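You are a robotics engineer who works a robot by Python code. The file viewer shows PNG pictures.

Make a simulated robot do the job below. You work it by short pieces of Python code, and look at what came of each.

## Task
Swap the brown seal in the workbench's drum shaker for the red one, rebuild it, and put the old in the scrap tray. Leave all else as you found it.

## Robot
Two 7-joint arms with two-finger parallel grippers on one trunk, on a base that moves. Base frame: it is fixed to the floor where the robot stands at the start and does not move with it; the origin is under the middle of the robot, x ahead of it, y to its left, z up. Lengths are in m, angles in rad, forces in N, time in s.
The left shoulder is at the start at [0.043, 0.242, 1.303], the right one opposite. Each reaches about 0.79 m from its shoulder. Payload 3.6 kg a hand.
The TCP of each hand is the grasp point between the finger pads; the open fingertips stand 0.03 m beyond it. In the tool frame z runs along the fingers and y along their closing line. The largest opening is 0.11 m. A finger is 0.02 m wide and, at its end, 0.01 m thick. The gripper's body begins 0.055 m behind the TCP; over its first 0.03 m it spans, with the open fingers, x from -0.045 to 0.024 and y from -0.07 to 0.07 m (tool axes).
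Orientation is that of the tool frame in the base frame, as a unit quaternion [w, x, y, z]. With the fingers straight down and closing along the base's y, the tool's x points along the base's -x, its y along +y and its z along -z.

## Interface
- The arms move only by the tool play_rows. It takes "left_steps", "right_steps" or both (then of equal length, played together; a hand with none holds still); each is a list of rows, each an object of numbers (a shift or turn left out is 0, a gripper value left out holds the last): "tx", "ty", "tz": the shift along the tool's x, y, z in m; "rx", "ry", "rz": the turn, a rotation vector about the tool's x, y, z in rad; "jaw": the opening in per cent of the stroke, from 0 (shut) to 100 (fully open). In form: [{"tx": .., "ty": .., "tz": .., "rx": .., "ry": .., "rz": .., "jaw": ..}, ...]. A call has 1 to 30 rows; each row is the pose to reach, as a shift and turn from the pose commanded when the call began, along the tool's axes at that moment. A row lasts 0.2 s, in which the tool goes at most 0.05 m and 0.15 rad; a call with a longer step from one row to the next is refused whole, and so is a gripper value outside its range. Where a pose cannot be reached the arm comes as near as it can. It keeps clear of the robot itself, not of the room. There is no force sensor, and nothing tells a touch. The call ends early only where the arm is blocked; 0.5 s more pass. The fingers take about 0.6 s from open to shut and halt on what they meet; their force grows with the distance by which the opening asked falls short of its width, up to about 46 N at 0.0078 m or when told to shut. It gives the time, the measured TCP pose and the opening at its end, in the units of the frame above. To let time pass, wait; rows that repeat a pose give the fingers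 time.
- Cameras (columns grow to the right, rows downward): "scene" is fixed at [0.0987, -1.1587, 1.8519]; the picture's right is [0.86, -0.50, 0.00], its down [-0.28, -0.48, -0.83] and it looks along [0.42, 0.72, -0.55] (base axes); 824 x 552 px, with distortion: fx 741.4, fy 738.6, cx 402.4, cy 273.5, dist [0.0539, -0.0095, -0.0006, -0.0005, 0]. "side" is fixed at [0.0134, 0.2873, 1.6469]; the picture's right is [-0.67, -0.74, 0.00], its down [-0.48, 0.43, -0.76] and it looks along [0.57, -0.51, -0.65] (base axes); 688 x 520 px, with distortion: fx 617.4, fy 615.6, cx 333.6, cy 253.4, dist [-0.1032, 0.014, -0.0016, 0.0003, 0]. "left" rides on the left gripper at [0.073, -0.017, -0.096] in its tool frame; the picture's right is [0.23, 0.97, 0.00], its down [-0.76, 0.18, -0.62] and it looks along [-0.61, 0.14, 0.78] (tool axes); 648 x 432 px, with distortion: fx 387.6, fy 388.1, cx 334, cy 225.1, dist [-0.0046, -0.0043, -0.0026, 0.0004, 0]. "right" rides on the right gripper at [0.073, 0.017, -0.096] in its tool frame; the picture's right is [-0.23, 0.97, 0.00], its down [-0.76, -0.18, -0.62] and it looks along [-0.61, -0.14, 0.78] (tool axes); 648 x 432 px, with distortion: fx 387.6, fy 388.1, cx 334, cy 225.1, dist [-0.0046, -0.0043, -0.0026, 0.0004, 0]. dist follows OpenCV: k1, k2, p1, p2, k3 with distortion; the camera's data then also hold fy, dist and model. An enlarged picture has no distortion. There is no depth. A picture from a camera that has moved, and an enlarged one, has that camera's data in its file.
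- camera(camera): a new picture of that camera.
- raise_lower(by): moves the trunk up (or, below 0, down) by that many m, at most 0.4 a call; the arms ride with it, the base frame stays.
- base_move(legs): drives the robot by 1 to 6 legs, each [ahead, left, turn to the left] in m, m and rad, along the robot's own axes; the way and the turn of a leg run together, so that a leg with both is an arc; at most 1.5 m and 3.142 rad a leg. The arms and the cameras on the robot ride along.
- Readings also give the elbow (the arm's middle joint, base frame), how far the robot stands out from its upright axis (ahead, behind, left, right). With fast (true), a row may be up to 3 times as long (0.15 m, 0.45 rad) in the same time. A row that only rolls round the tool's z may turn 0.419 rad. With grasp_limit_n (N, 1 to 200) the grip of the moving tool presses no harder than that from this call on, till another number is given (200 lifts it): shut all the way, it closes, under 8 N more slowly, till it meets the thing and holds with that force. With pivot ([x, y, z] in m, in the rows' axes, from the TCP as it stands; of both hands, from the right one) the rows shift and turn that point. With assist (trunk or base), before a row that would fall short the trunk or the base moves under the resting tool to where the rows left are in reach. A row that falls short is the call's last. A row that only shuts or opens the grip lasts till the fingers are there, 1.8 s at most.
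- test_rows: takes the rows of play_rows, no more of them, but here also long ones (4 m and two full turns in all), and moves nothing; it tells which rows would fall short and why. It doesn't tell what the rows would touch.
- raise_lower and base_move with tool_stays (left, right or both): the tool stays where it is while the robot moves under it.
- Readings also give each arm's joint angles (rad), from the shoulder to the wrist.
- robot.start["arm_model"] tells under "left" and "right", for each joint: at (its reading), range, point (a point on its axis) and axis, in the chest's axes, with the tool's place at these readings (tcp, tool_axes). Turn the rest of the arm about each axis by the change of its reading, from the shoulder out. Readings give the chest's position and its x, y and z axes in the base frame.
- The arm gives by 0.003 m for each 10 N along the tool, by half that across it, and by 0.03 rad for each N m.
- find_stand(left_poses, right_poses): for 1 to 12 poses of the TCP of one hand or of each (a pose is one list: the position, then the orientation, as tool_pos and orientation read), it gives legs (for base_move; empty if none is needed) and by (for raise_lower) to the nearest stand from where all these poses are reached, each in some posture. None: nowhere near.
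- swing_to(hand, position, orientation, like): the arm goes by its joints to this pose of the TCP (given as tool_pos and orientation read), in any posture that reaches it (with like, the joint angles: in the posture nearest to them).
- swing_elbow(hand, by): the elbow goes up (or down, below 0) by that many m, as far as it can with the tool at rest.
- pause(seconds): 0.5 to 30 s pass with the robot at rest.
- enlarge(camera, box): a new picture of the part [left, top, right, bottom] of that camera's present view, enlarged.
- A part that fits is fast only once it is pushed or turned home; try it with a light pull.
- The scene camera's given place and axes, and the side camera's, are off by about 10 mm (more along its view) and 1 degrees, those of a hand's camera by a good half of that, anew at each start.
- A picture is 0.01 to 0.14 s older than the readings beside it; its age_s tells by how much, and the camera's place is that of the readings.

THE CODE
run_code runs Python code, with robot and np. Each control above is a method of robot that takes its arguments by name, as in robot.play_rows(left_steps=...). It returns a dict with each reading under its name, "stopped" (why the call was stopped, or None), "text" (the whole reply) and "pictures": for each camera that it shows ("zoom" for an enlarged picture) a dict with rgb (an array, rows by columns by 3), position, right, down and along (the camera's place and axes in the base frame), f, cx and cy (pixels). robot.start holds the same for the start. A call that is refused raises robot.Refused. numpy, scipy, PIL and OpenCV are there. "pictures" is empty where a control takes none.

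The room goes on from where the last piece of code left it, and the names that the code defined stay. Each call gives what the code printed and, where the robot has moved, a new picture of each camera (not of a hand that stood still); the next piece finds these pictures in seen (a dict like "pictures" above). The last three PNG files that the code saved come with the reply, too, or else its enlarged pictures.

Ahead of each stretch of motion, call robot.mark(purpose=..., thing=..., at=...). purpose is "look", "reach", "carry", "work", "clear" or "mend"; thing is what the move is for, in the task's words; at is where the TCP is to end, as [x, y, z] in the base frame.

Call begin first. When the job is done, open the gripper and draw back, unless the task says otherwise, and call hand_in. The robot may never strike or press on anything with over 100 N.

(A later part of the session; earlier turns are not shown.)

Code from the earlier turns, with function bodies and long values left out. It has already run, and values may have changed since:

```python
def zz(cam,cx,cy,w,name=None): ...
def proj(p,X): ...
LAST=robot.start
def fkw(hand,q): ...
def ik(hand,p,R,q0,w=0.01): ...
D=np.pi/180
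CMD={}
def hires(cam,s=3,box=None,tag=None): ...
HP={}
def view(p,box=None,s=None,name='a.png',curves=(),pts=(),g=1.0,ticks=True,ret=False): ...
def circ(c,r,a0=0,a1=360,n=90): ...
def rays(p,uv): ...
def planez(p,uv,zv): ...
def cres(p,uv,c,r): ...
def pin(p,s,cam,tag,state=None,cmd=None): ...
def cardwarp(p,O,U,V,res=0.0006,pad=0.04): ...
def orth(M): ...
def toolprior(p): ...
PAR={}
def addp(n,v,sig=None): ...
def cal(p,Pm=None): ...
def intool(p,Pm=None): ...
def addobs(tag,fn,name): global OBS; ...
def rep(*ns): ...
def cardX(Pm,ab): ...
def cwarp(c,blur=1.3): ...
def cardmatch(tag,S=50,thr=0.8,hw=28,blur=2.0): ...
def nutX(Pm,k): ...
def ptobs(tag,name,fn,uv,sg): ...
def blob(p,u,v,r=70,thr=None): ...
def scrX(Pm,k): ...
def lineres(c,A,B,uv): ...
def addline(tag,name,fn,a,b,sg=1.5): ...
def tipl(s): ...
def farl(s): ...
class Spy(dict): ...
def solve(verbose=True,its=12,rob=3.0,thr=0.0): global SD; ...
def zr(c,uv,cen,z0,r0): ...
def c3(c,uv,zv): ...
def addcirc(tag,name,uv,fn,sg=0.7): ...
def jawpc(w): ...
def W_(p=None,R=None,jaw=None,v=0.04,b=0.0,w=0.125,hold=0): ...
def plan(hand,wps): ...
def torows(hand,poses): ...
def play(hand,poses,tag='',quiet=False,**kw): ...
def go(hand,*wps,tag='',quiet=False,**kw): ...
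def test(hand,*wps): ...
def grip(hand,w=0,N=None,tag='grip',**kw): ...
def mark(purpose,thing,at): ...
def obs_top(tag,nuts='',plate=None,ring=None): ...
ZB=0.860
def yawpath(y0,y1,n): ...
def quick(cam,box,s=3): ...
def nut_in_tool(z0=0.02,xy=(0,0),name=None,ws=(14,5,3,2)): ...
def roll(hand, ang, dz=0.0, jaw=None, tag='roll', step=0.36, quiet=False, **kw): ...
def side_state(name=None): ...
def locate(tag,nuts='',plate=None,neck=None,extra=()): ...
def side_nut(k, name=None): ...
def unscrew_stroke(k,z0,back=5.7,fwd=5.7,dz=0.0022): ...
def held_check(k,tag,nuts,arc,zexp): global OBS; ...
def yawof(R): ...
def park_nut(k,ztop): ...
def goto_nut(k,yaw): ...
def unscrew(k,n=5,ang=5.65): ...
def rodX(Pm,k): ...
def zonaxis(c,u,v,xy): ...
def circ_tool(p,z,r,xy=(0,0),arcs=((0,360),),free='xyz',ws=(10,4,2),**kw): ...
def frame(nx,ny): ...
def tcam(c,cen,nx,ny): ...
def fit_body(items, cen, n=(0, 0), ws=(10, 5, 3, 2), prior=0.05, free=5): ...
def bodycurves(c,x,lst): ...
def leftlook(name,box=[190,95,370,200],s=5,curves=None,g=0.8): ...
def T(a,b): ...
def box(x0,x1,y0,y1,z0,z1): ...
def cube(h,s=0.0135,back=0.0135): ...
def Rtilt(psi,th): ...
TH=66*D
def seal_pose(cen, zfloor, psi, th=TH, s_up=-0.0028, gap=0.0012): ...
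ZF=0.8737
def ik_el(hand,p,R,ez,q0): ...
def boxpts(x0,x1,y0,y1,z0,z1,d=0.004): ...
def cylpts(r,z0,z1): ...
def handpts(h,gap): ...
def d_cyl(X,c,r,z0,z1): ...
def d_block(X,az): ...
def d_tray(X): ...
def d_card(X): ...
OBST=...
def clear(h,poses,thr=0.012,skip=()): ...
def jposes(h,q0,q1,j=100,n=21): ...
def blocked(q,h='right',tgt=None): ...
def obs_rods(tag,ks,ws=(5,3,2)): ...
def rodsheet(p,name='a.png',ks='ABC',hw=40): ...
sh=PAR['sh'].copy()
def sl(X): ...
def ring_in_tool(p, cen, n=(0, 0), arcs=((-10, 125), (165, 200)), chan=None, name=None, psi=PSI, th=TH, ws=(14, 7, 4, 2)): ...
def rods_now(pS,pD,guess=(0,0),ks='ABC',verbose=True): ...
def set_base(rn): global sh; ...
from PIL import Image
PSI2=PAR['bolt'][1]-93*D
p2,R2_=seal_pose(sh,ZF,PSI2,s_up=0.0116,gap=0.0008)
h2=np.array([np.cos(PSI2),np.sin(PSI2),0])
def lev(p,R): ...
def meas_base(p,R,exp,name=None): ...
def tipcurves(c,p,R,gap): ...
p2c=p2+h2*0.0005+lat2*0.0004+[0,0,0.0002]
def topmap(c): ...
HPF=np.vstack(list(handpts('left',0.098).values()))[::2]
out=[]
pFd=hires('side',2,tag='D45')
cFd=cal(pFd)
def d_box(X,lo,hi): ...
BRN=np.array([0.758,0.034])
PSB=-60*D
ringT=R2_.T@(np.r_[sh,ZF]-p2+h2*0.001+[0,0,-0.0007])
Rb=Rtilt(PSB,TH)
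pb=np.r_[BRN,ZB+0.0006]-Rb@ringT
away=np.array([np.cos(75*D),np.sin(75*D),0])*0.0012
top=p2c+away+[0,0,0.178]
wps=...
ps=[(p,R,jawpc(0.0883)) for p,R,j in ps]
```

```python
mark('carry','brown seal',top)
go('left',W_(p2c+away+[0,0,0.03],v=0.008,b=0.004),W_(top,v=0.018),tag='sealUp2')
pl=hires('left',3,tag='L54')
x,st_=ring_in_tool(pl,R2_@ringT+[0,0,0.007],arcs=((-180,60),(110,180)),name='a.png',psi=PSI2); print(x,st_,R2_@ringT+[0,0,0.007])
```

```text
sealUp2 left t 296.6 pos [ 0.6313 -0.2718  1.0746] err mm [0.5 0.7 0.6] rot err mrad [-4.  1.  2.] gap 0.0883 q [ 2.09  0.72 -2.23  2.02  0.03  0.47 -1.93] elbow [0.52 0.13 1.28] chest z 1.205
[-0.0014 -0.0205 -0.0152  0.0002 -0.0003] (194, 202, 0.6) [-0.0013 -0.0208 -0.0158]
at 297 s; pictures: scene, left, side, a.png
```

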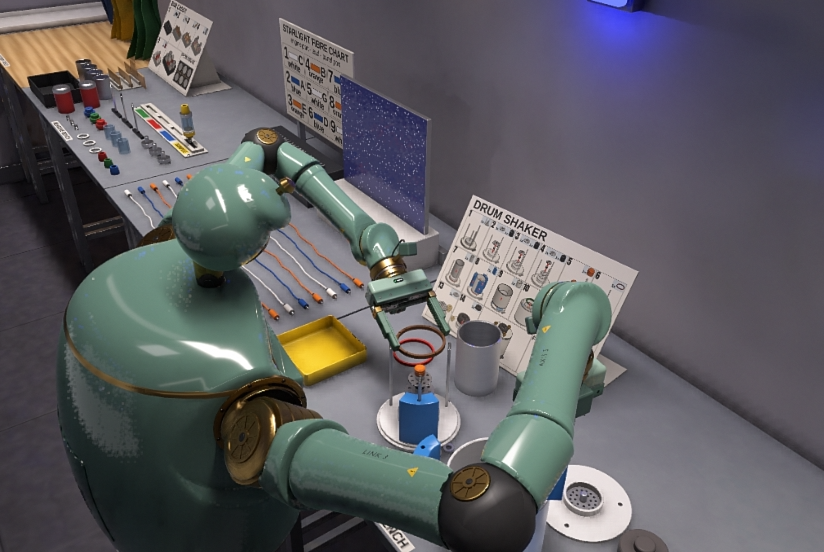

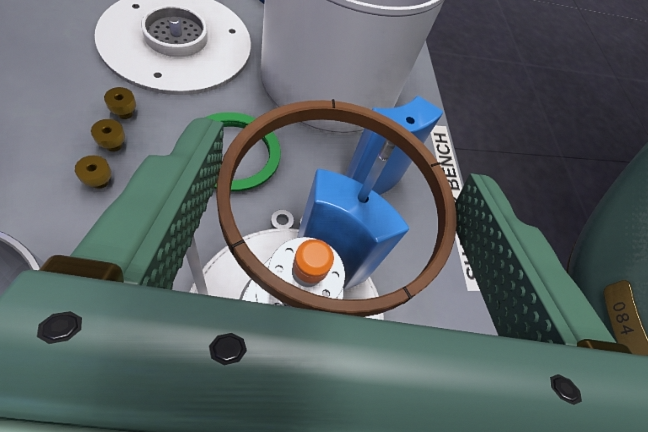

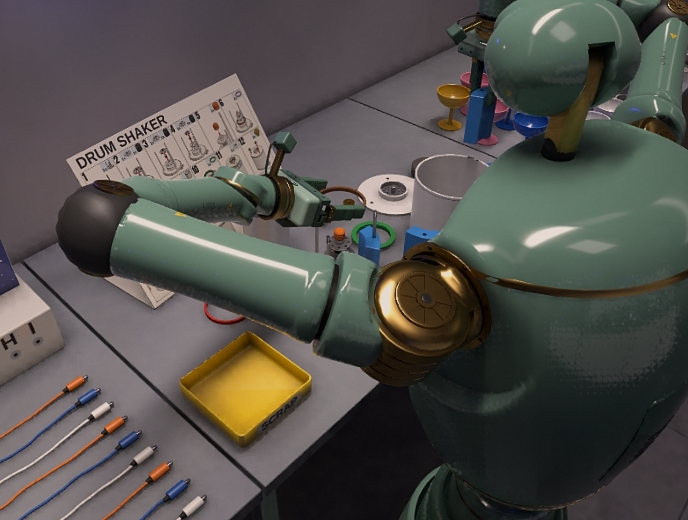

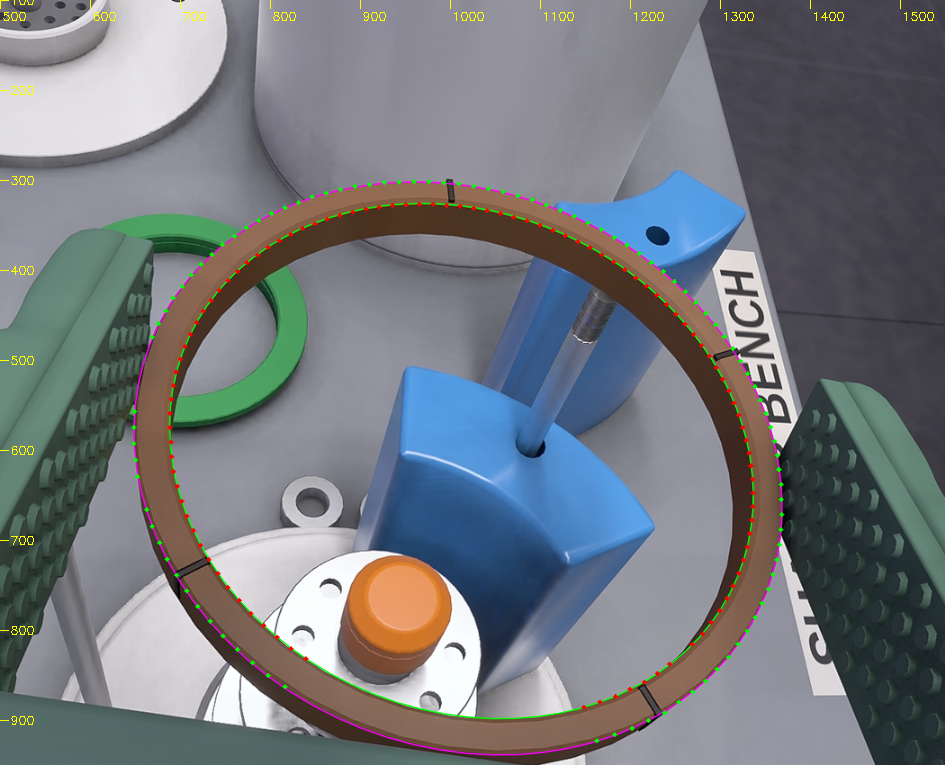

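```python
xBrown=x.copy(); ringT=R2_.T@(x[:3]-[0,0,0.007])
PSB=-48*D; Rb=Rtilt(PSB,TH); pb=np.r_[BRN,ZB+0.0004]-Rb@ringT
wps=[W_(top+[0.03,0.10,0.004],Rtilt(-85*D,TH),v=0.04,b=0.04),W_(pb+[-0.012,-0.012,0.11],Rb,v=0.04,b=0.06),W_(pb+[0,0,0.018],v=0.03,b=0.01),W_(pb,v=0.005)]
ps=plan('left',wps); ps=[(p,R,jawpc(0.0883)) for p,R,j in ps]; print(len(ps))
clear('left',ps,0.03)
for i,(p,R,j) in enumerate(ps):
    rp=circ(p+R@ringT,0.0443,n=60); d=min((f(rp).min(),n) for n,f in OBST.items() if n not in('stack','bench'))
    if d[0]<0.03: print(i,round(d[0]*1e3,1),d[1],end='; ')
test('left',*wps)
q=np.array(LAST['left_joint angles'])
for p,R,j in ps[::2]:
    q,e,m=ik('left',p,R,q); print(np.round(q,2),round(e,4),round(m,2),np.round(fkw('left',q)[2][3],2))
```

```text
17
{('tip', 'rodB'): (np.float64(25.9), 0), ('tip', 'rodA'): (np.float64(24.9), 1), ('tip', 'bench'): (np.float64(1.3), 16), ('finger', 'bench'): (np.float64(9.2), 16), ('body', 'plugs'): (np.float64(13.8), 16), ('conn', 'bench'): (np.float64(5.9), 16), ('conn', 'plugs'): (np.float64(7.4), 16), ('flange', 'plugs'): (np.float64(14.7), 16), ('wrist', 'plugs'): (np.float64(12.5), 16), ('finger', 'plugs'): (np.float64(23.9), 16), ('body', 'bench'): (np.float64(23.0), 16), ('flange', 'bench'): (np.float64(23.9), 16), ('wrist', 'bench'): (np.float64(29.5), 16)}
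0 22.8 rodA; 1 24.0 rodA; 11 29.5 card; 12 22.1 card; 13 20.8 card; 14 20.5 card; 15 21.3 card; 16 22.0 card; every row is in reach
[ 2.11  0.76 -2.26  2.02  0.02  0.49 -1.93] 0.0 0.31 [0.51 0.14 1.28]
[ 2.19  0.93 -2.37  2.   -0.06  0.59 -1.94] 0.0 0.2 [0.47 0.18 1.28]
[ 2.21  1.09 -2.46  1.97 -0.09  0.56 -1.94] 0.0 0.11 [0.43 0.21 1.26]
[ 2.18  1.22 -2.49  1.91 -0.08  0.51 -1.96] 0.0 0.08 [0.4  0.23 1.24]
[ 2.05  1.31 -2.42  1.81  0.03  0.43 -2.04] 0.0 0.14 [0.38 0.24 1.22]
[ 1.78  1.26 -2.27  1.65  0.21  0.51 -2.29] 0.0 0.3 [0.4  0.23 1.19]
[ 1.57  1.18 -2.17  1.5   0.32  0.59 -2.48] 0.0 0.4 [0.42 0.22 1.17]
[ 1.53  1.17 -2.15  1.48  0.34  0.61 -2.51] 0.0 0.41 [0.42 0.22 1.16]
[ 1.5   1.16 -2.14  1.46  0.36  0.62 -2.54] 0.0 0.43 [0.42 0.22 1.16]
at 297 s; pictures: scene, side
```

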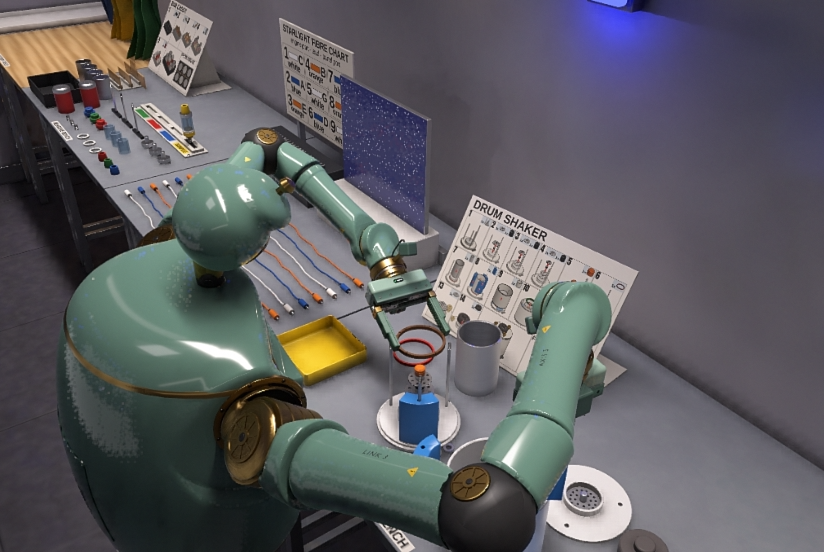

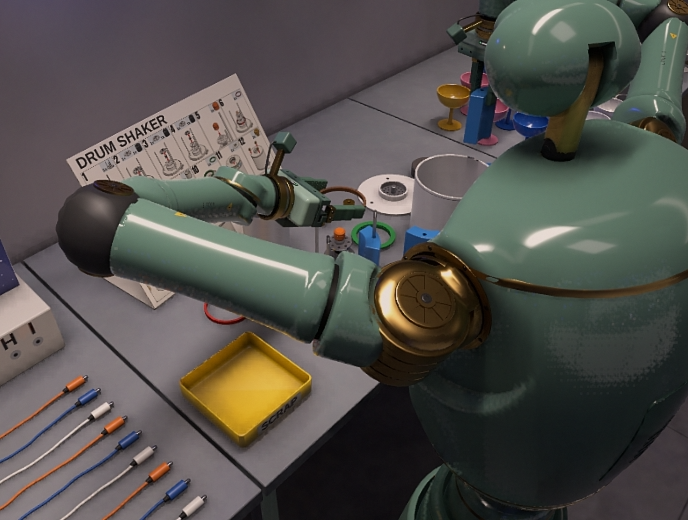

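```python
BRN=np.array([0.758,0.031]); pb=np.r_[BRN,ZB+0.0008]-Rb@ringT
mark('carry','brown seal',pb)
go('left',W_(top+[0.03,0.10,0.004],Rtilt(-85*D,TH),v=0.04,b=0.04),W_(pb+[-0.012,-0.012,0.11],Rb,v=0.04,b=0.06),W_(pb+[0,0,0.014],v=0.022),tag='brownOver')
zz('scene',380,290,150,'a.png'); zz('side',120,340,200,'b.png')
```

```text
brownOver left t 299.9 pos [0.7472 0.0461 0.8969] err mm [ 2.8 -0.2 -0.1] rot err mrad [-3.  0. -1.] gap 0.0883 q [ 1.35  1.22 -1.87  1.5   0.09  0.55 -2.3 ] elbow [0.4  0.23 1.14] chest z 1.2037
at 300 s; pictures: scene, left, side, a.png, b.png
```

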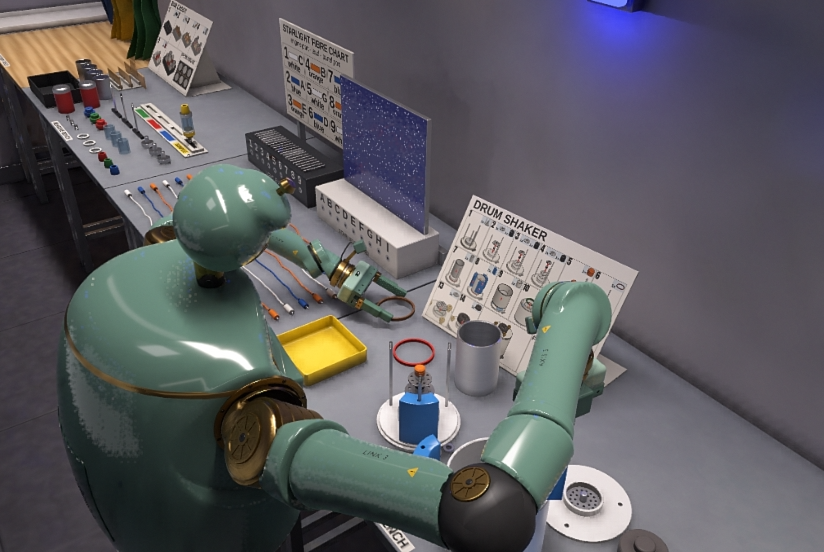

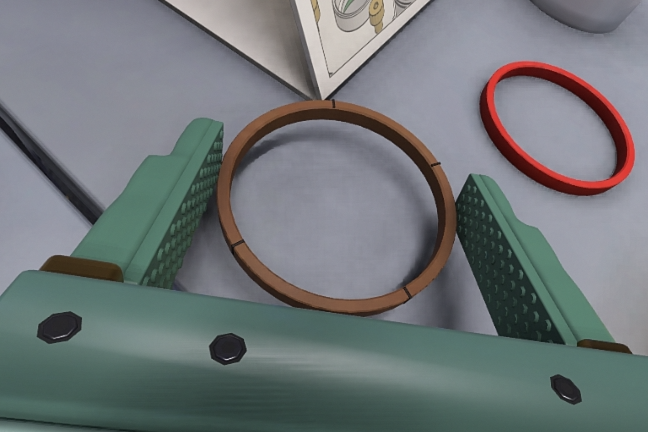

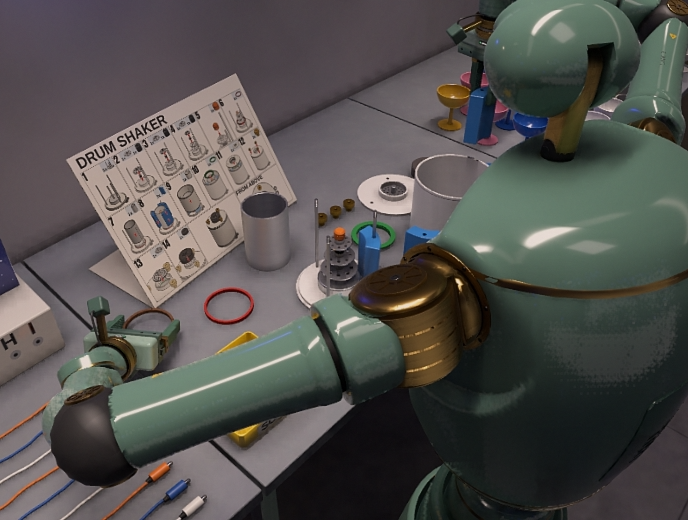

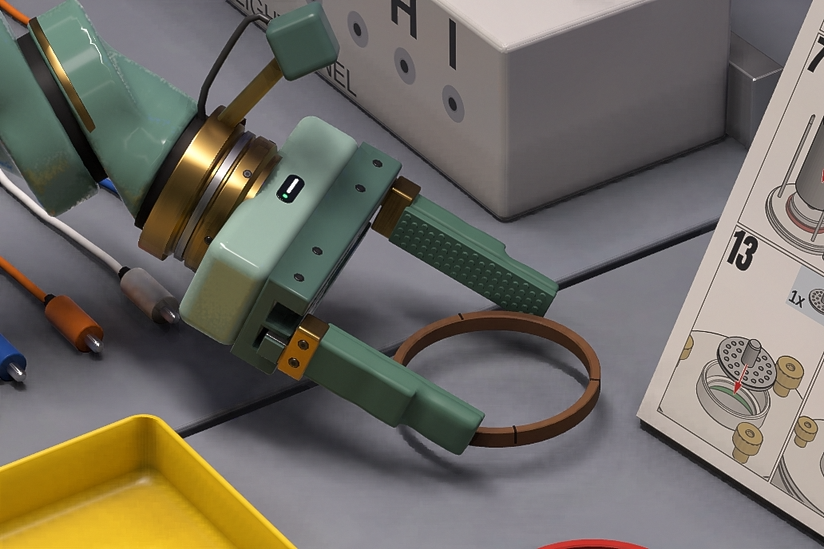

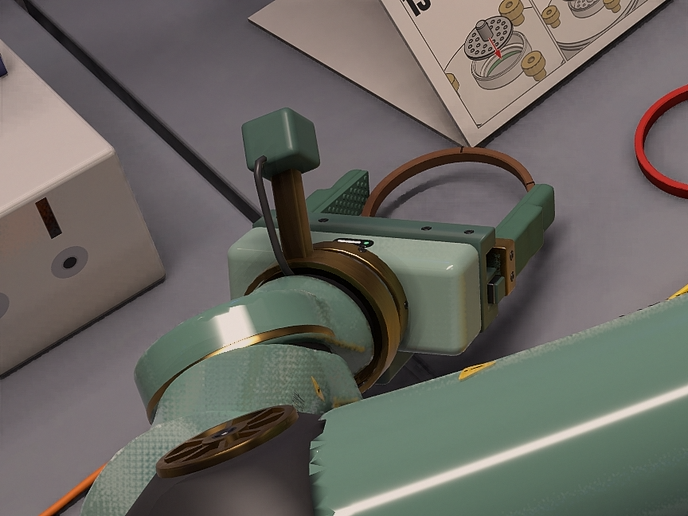

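```python
go('left',W_(pb,v=0.005),tag='brownDown')
mark('clear','brown seal',pb+[0,0,0.03])
grip('left',0.099)
PSR=-78*D; pr,Rr=seal_pose(PAR['ring'],ZB,PSR,s_up=0.0116,gap=0.001); hr=np.array([np.cos(PSR),np.sin(PSR),0]); latr=Rr[:,1]
OBST['brown']=lambda X:d_cyl(X,BRN,0.0443,0.86,0.8673)
prer=pr+[0,0,0.016]-hr*0.004
wps=[W_(pb+[-0.004,0,0.035],v=0.02,b=0.015),W_(pr+[0,0.025,0.04],Rr,v=0.035,b=0.02),W_(prer,v=0.015)]
ps=plan('left',wps); clear('left',ps,0.02)
mark('reach','red seal',pr)
go('left',*wps,tag='preRed')
pl=hires('left',3,tag='L55'); exp=np.r_[PAR['ring'][:2],ZB+0.007]-prer
x,st_=ring_in_tool(pl,exp,arcs=((-180,50),(130,180)),name='a.png',psi=PSR); d=x[:3]-exp; print(x,st_,'fwd/lat/z',(np.array([d@hr,d@latr,d[2]])*1e3).round(2))
```

```text
brownDown left t 300.9 pos [0.7439 0.0467 0.8832] err mm [-0.5  0.4  0.2] rot err mrad [-2. -0.  1.] gap 0.0883 q [ 1.29  1.2  -1.84  1.47  0.12  0.57 -2.35] elbow [0.41 0.22 1.14] chest z 1.2036
grip left t 301.5 pos [0.7441 0.0456 0.8825] err mm [-0.3 -0.7 -0.5] rot err mrad [-3.  1.  4.] gap 0.0996 q [ 1.3   1.2  -1.84  1.48  0.12  0.57 -2.34] elbow [0.41 0.22 1.14] chest z 1.2037
{('tip', 'bench'): (np.float64(11.5), 0), ('tip', 'brown'): (np.float64(6.2), 0), ('finger', 'bench'): (np.float64(19.4), 0), ('finger', 'brown'): (np.float64(14.9), 0), ('conn', 'bench'): (np.float64(16.1), 0), ('conn', 'plugs'): (np.float64(16.8), 0), ('tip', 'red'): (np.float64(11.0), 8), ('conn', 'brown'): (np.float64(18.0), 8)}
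preRed left t 303.7 pos [ 0.7199 -0.0892  0.8982] err mm [ 0.1 -1.  -0.1] rot err mrad [-1. -2.  3.] gap 0.0996 q [ 1.48  0.96 -2.01  1.48 -0.22  0.82 -2.27] elbow [0.47 0.18 1.15] chest z 1.205
[ 0.0062 -0.0234 -0.0315  0.0011  0.0014] (184, 185, 0.52) fwd/lat/z [ 0.35 -1.22 -0.2 ]
at 304 s; pictures: scene, left, side, a.png
```

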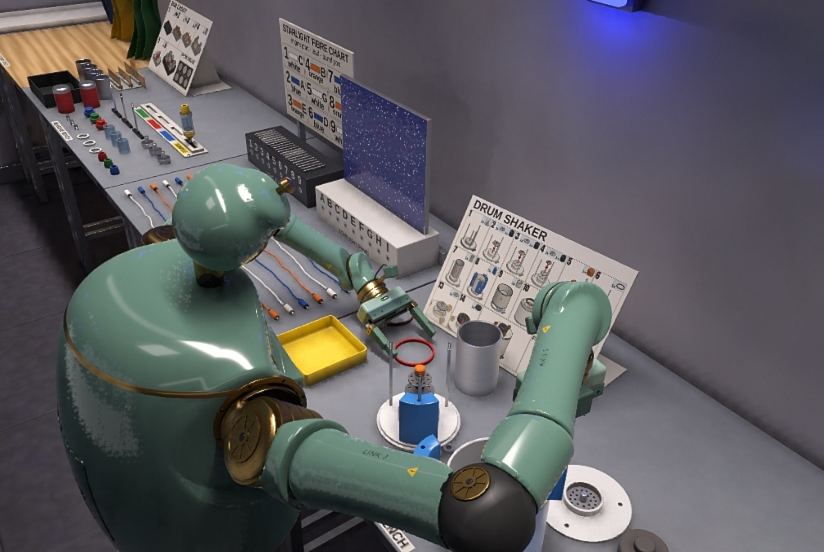

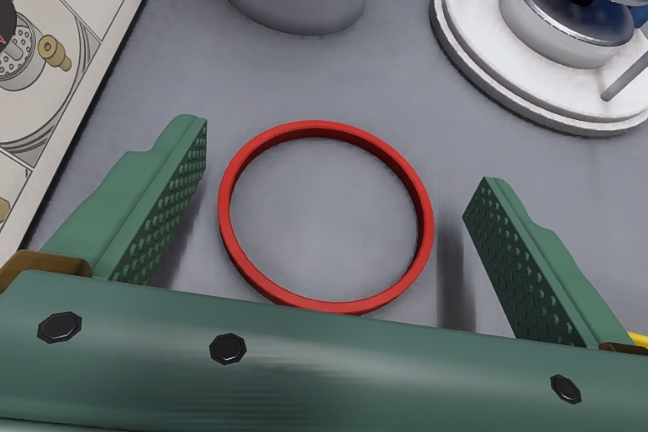

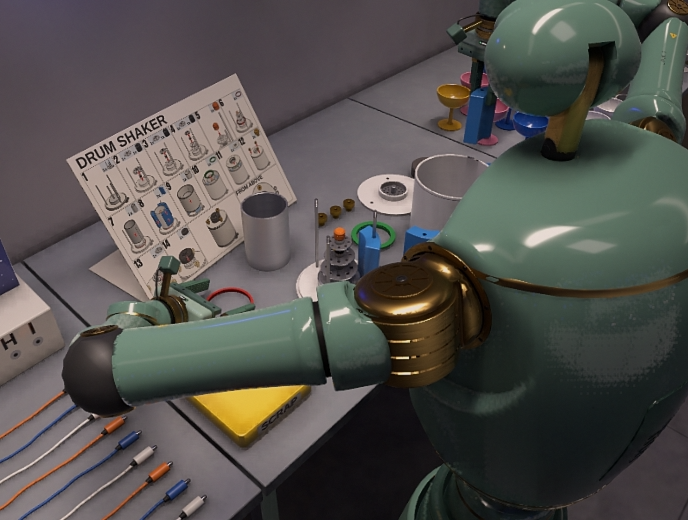

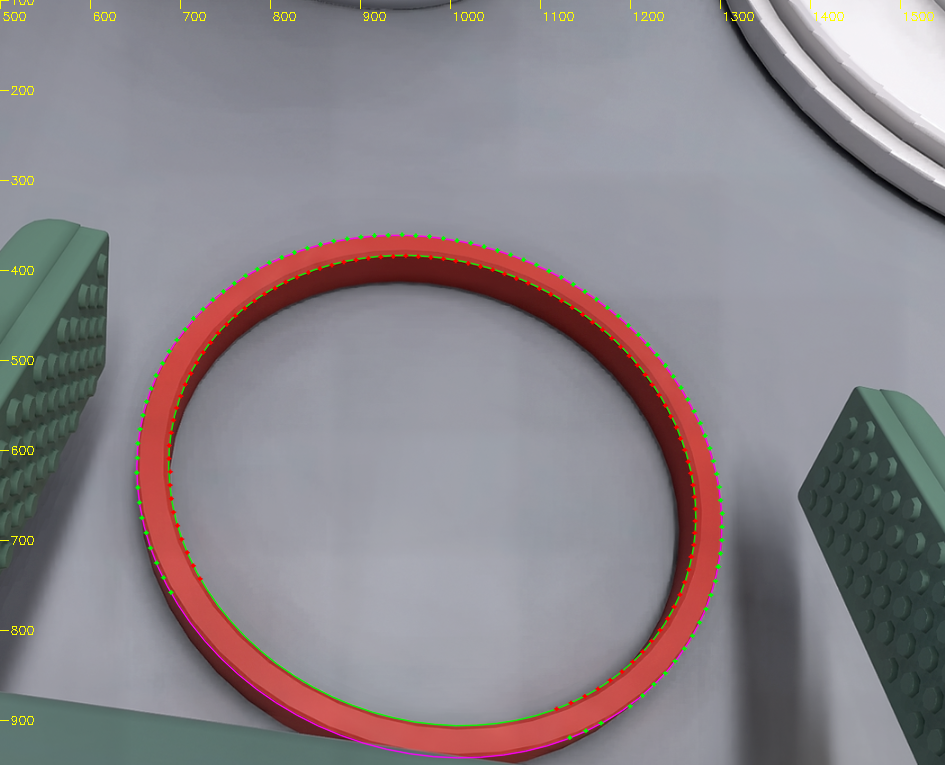

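```python
prc=pr+latr*(-0.0012)+hr*(-0.0003)
go('left',W_(prc,jaw=jawpc(0.095),v=0.005),tag='atRed')
grip('left',0,N=15)
g_=LAST['left_finger_gap']
if g_>0.085:
    rn=rods_now(hires('scene',6,[340,330,477,465],tag='S46'),hires('side',6,[275,140,389,325],tag='D46'))
    mark('carry','red seal',top)
    wps=[W_(prc+[0,0,0.03],v=0.015,b=0.015),W_(np.array([0.70,-0.13,1.06]),Rtilt(-84*D,TH),v=0.04,b=0.05),W_(top+[0.005,0.03,0.002],R2_,v=0.04,b=0.02),W_(top+[0,0,-0.004],v=0.02)]
    ps=plan('left',wps); ps=[(p,R,jawpc(0.0883)) for p,R,j in ps]; clear('left',ps,0.02,skip=('red','bench'))
    for i,(p,R,j) in enumerate(ps):
        rp=circ(p+R@ringT,0.0443,n=60); d=min((f(rp).min(),n) for n,f in OBST.items() if n not in('red','bench'))
        if d[0]<0.03: print(i,round(d[0]*1e3,1),d[1],end='; ')
pl=hires('left',3,tag='L56')
x,st_=ring_in_tool(pl,Rr@ringT+[0,0,0.007],arcs=((-180,60),(125,180)),name='a.png',psi=PSR); print(x,st_,Rr@ringT+[0,0,0.007])
```

```text
atRed left t 305.7 pos [ 0.7211 -0.0922  0.8824] err mm [-0.6 -0.6  0.1] rot err mrad [-3.  2. -3.] gap 0.0951 q [ 1.43  0.92 -1.99  1.42 -0.22  0.84 -2.3 ] elbow [0.48 0.18 1.14] chest z 1.205
grip left t 306.6 pos [ 0.7209 -0.0921  0.8824] err mm [-0.8 -0.5  0.1] rot err mrad [-2.  2.  0.] gap 0.088 q [ 1.43  0.92 -1.99  1.42 -0.22  0.84 -2.3 ] elbow [0.48 0.18 1.14] chest z 1.2051
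A [array([ 0.2, -0. ]), array([-0. , -0.1])]
B [array([ 0. , -0.1]), array([-0.3,  0.1])]
C [array([0.1, 0.1]), array([-0. , -0.1])]
{('conn', 'brown'): (np.float64(11.6), 0), ('tip', 'rodB'): (np.float64(19.9), 11)}
8 20.4 rodA; 9 22.4 rodA; 10 21.1 rodA; 11 23.0 rodC; [ 0.004  -0.0197 -0.0154 -0.0049  0.0016] (180, 194, 0.55) [ 0.0042 -0.0201 -0.0152]
at 307 s; pictures: scene, left, side, a.png
```

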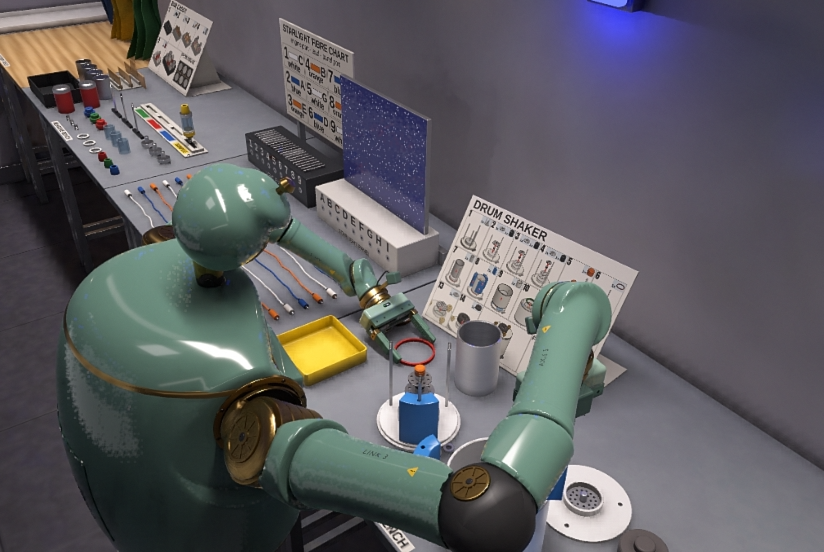

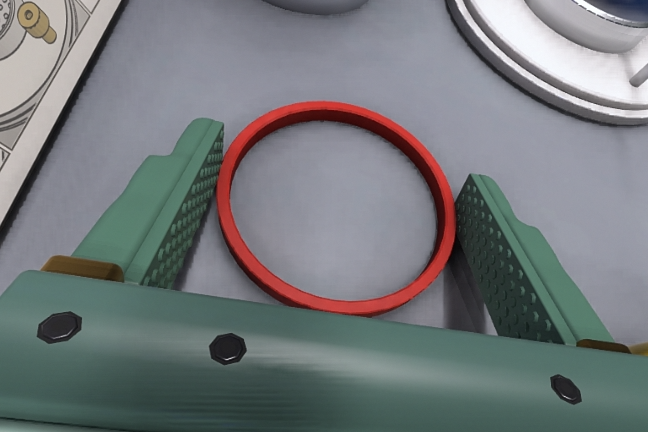

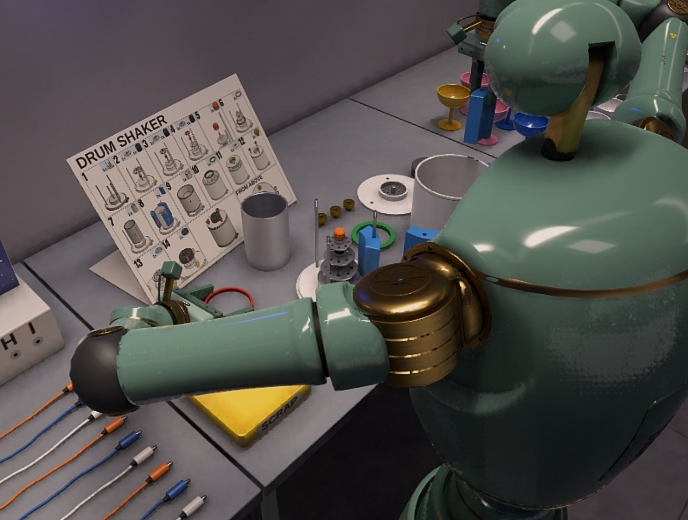

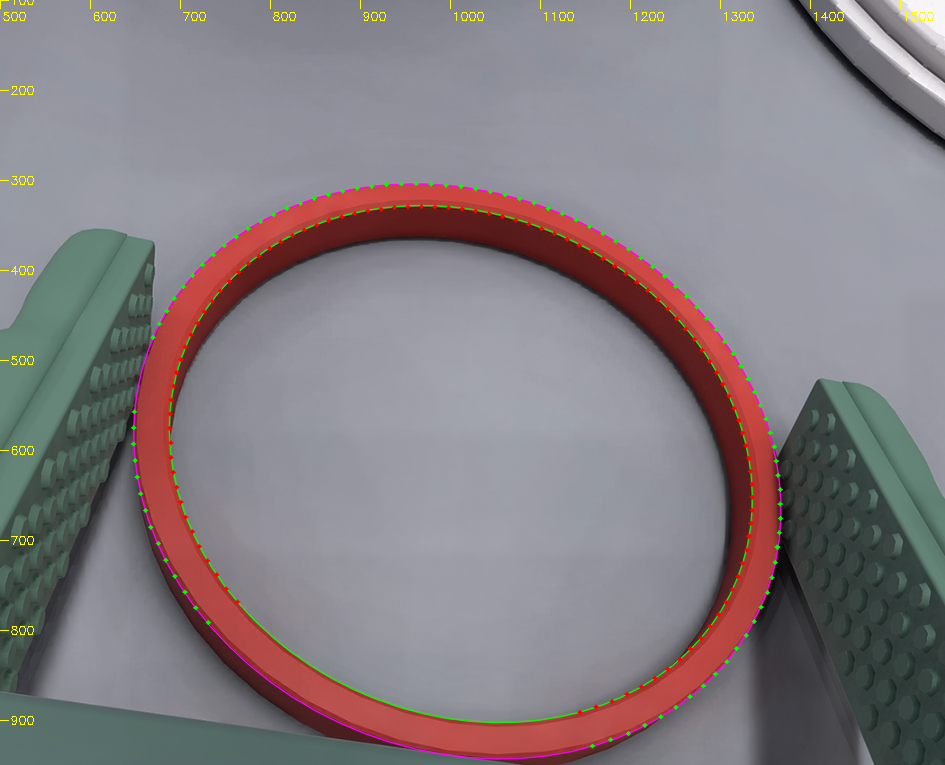

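```python
go('left',*wps,tag='redTop')
pl=hires('left',3,tag='L57')
x,st_=ring_in_tool(pl,R2_@ringT+[0,0,0.007],arcs=((-180,60),(110,180)),name='a.png',psi=PSI2); print(x,st_,xBrown)
xRed=x.copy()
cc=lev(pl,R2_); exp=np.r_[sh,0.9705]-CMD['left'][0]
view(pl,[600,500,1400,1000],name='b.png',curves=[proj(cc,circ(exp,0.022)),proj(cc,circ(exp+[0,0,0.9415-0.9705],0.028)),proj(cc,circ(exp+[0,0,ZF-0.9705],0.075))])
```

```text
redTop left t 309.4 pos [ 0.6304 -0.2733  1.0714] err mm [-0.4 -0.8  1.4] rot err mrad [ 3. -3.  3.] gap 0.088 q [ 1.98  0.77 -2.09  2.02 -0.28  0.46 -1.66] elbow [0.52 0.14 1.25] chest z 1.2048
[-0.0014 -0.0201 -0.0154 -0.0046  0.0016] (196, 201, 0.61) [-0.0014 -0.0205 -0.0152  0.0002 -0.0003]
at 309 s; pictures: scene, left, side, a.png, b.png
```

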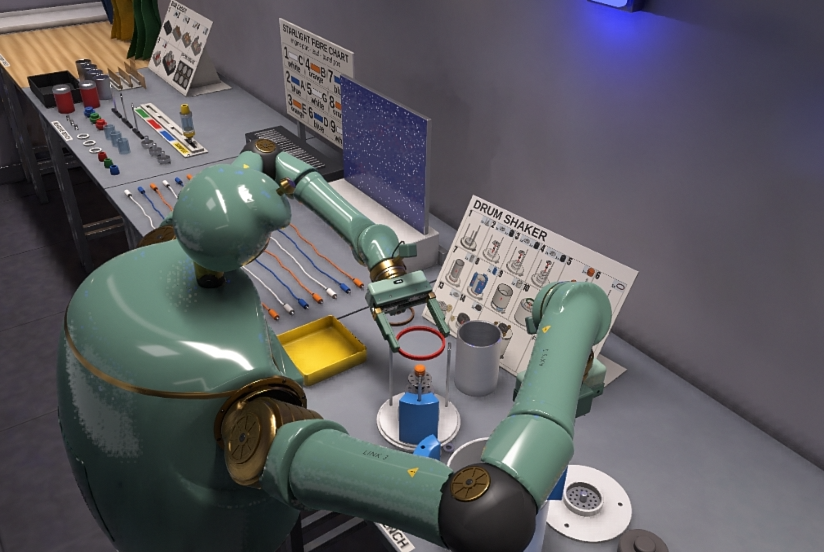

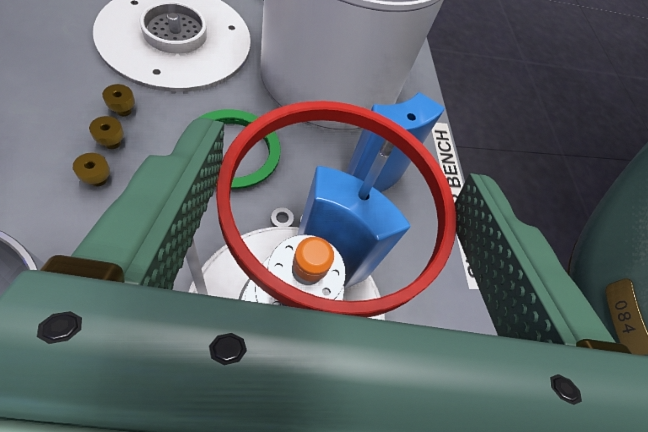

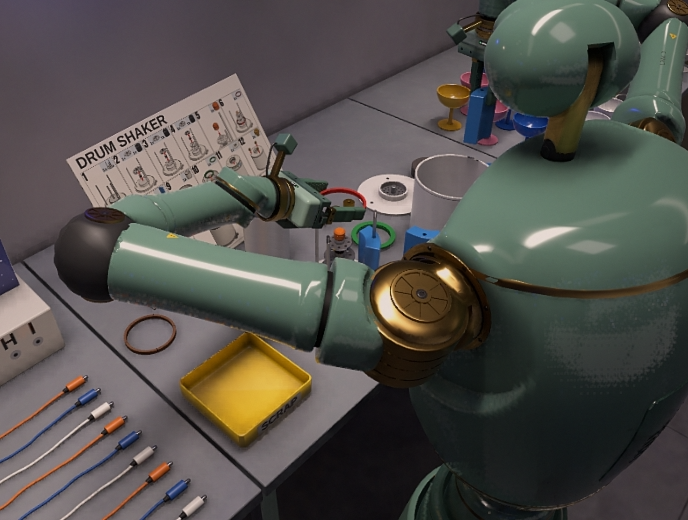

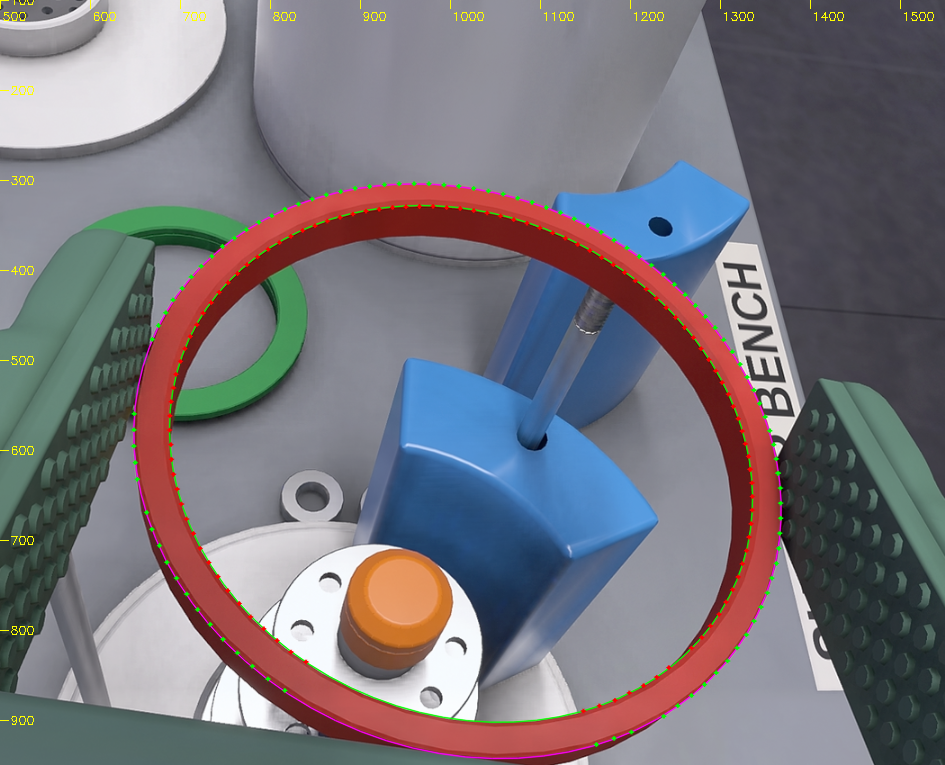

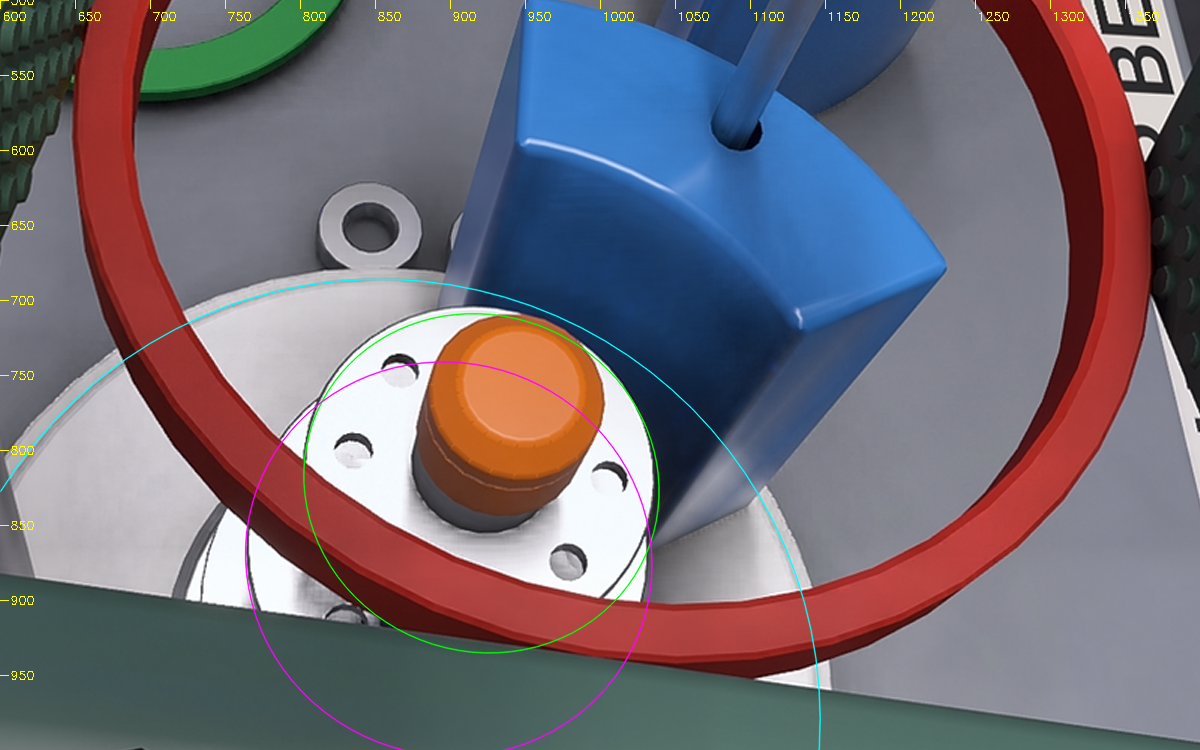

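```python
mark('carry','red seal',p2c)
pA=p2c+[0,-0.0002,0.022]
go('left',W_(p2c+away+[0,0,0.034],v=0.016,b=0.004),W_(pA,v=0.006),tag='redLow')
pl=hires('left',3,tag='L58')
def stack_in_tool(p,cmdp,name=None):
    c=lev(p,R2_); exp=np.r_[sh,0.912]-cmdp
    out=[]
    for dz,r,arcs in [(0.0,0.034,((-25,175),)),(0.0295,0.028,((-40,10),(165,200)))]:
        pass
    x,E,st_=fit_body([(c,0.0,0.034,((-20,15),(150,175))),(c,0.0295,0.028,((-45,5),(165,200))),(c,-0.0215,0.0397,((5,35),))][:2]+[(c,0.0,0.034,((30,140),))],exp,ws=(8,5,3,2),prior=0.003)
    if name: view(p,[500,100,1550,1000],name=name,curves=bodycurves(c,x,[(0,0.034),(0.0295,0.028),(-0.0235,0.0397)]),pts=E)
    return x,st_
x0,s0=stack_in_tool(HP['L53'],p2c+[0,0,0.022],'a.png'); x1,s1=stack_in_tool(pl,pA,'b.png'); print(x0,s0); print(x1,s1)
print('stack minus ring, brown then / red now (mm)',((x0-xBrown)[:2]*1e3).round(2),((x1-xRed)[:2]*1e3).round(2))
```

```text
redLow left t 312.1 pos [ 0.6303 -0.2734  0.9186] err mm [-0.1  0.5  0.6] rot err mrad [ 1. -2.  1.] gap 0.088 q [ 1.52  0.71 -2.    1.81 -0.33  0.44 -1.95] elbow [0.52 0.13 1.14] chest z 1.2016
[-0.0008 -0.0212 -0.0061 -0.0006  0.05  ] (59, 64, 0.44)
[-0.0008 -0.0207 -0.007  -0.0001  0.0512] (61, 66, 0.46)
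stack minus ring, brown then / red now (mm) [ 0.56 -0.7 ] [ 0.59 -0.63]
at 312 s; pictures: scene, left, side, a.png, b.png
```

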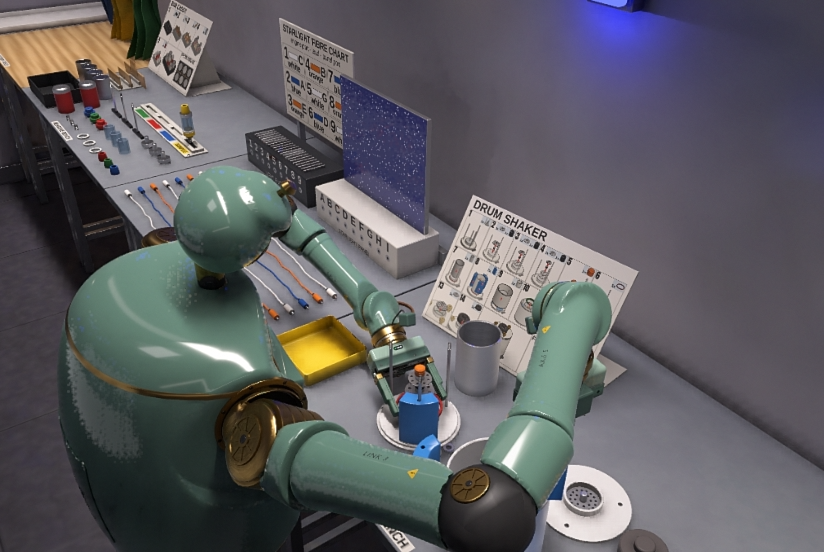

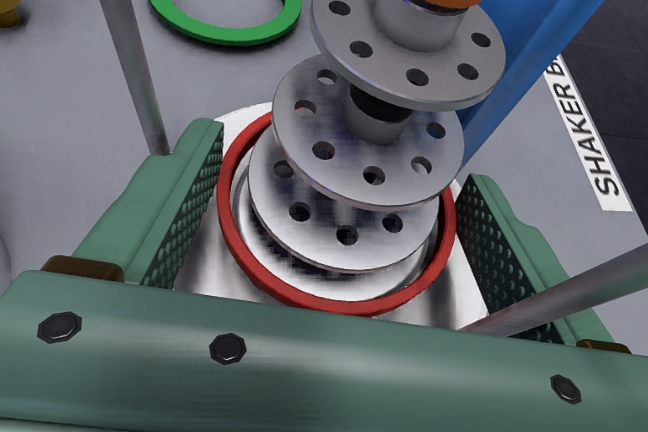

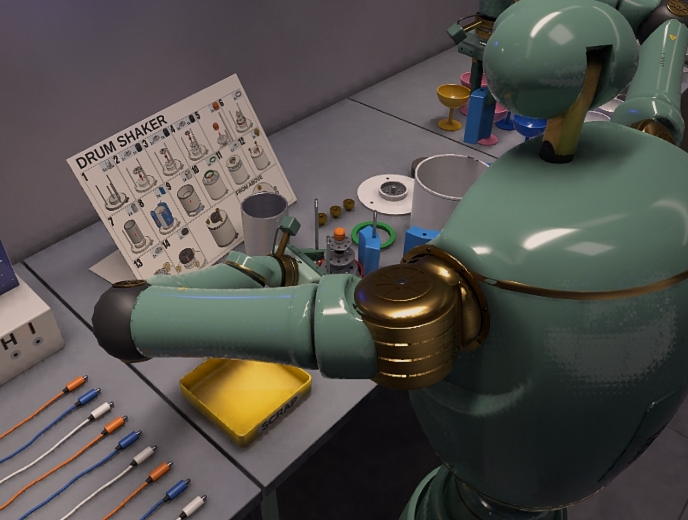

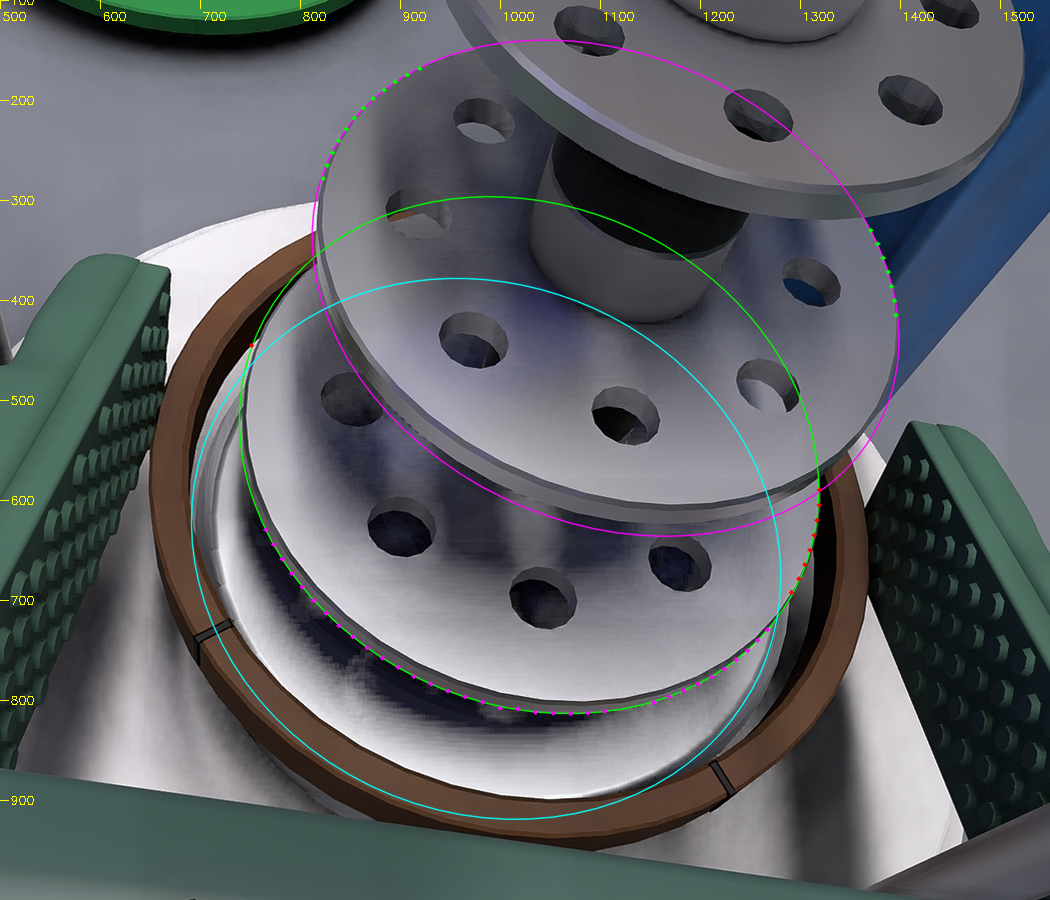

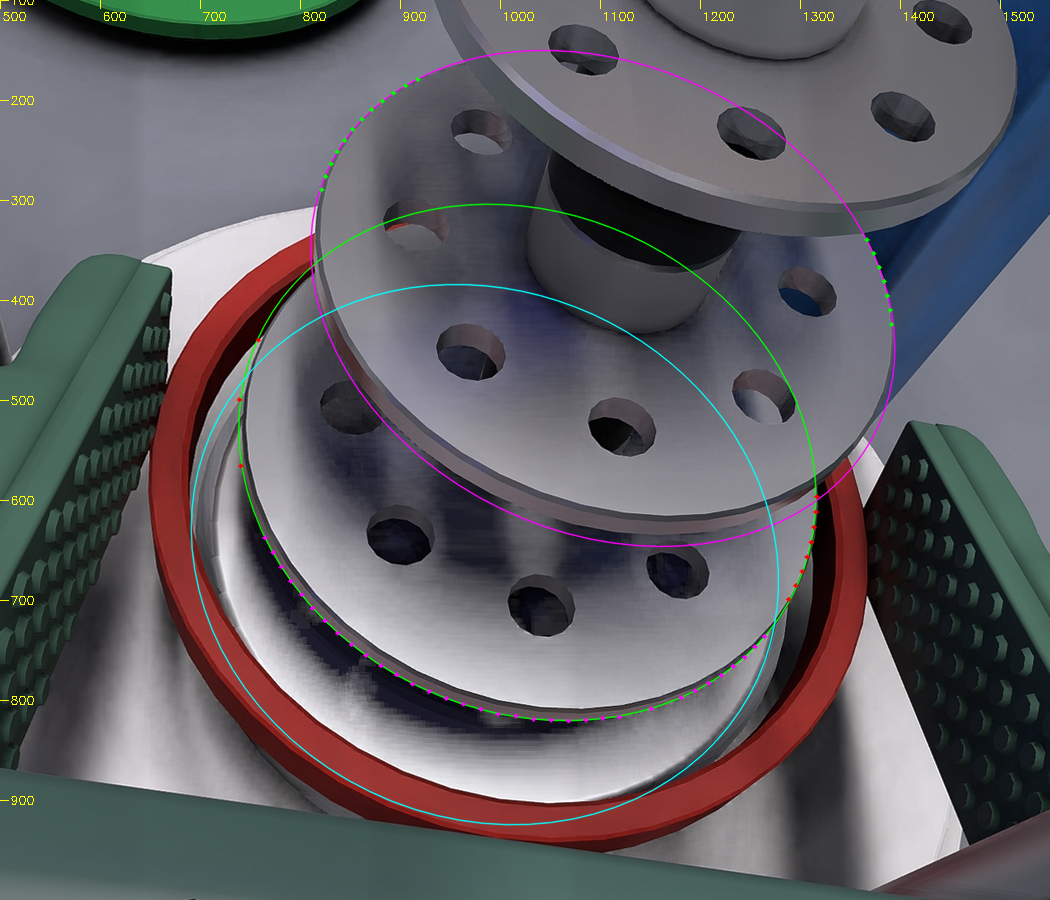

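```python
pSeat=p2c+[0,-0.0002,-0.0016]
mark('work','red seal',pSeat)
go('left',W_(pSeat,v=0.003),tag='redSeat')
pl=hires('left',3,tag='L59'); view(pl,[400,100,1650,1000],name='a.png')
pS=hires('scene',6,[350,340,470,450],tag='S47'); cS=cal(pS)
view(pS,[200,330,620,620],name='b.png',curves=[proj(cS,circ(np.r_[sh,ZF],0.0443)),proj(cS,circ(np.r_[sh,ZF+0.007],0.0443))])
```

```text
redSeat left t 314.0 pos [ 0.6309 -0.2747  0.8962] err mm [ 0.5 -0.8  1.8] rot err mrad [-2.  1.  0.] gap 0.0879 q [ 1.44  0.69 -1.97  1.75 -0.35  0.46 -2.  ] elbow [0.53 0.12 1.12] chest z 1.2017
at 314 s; pictures: scene, left, side, a.png, b.png
```

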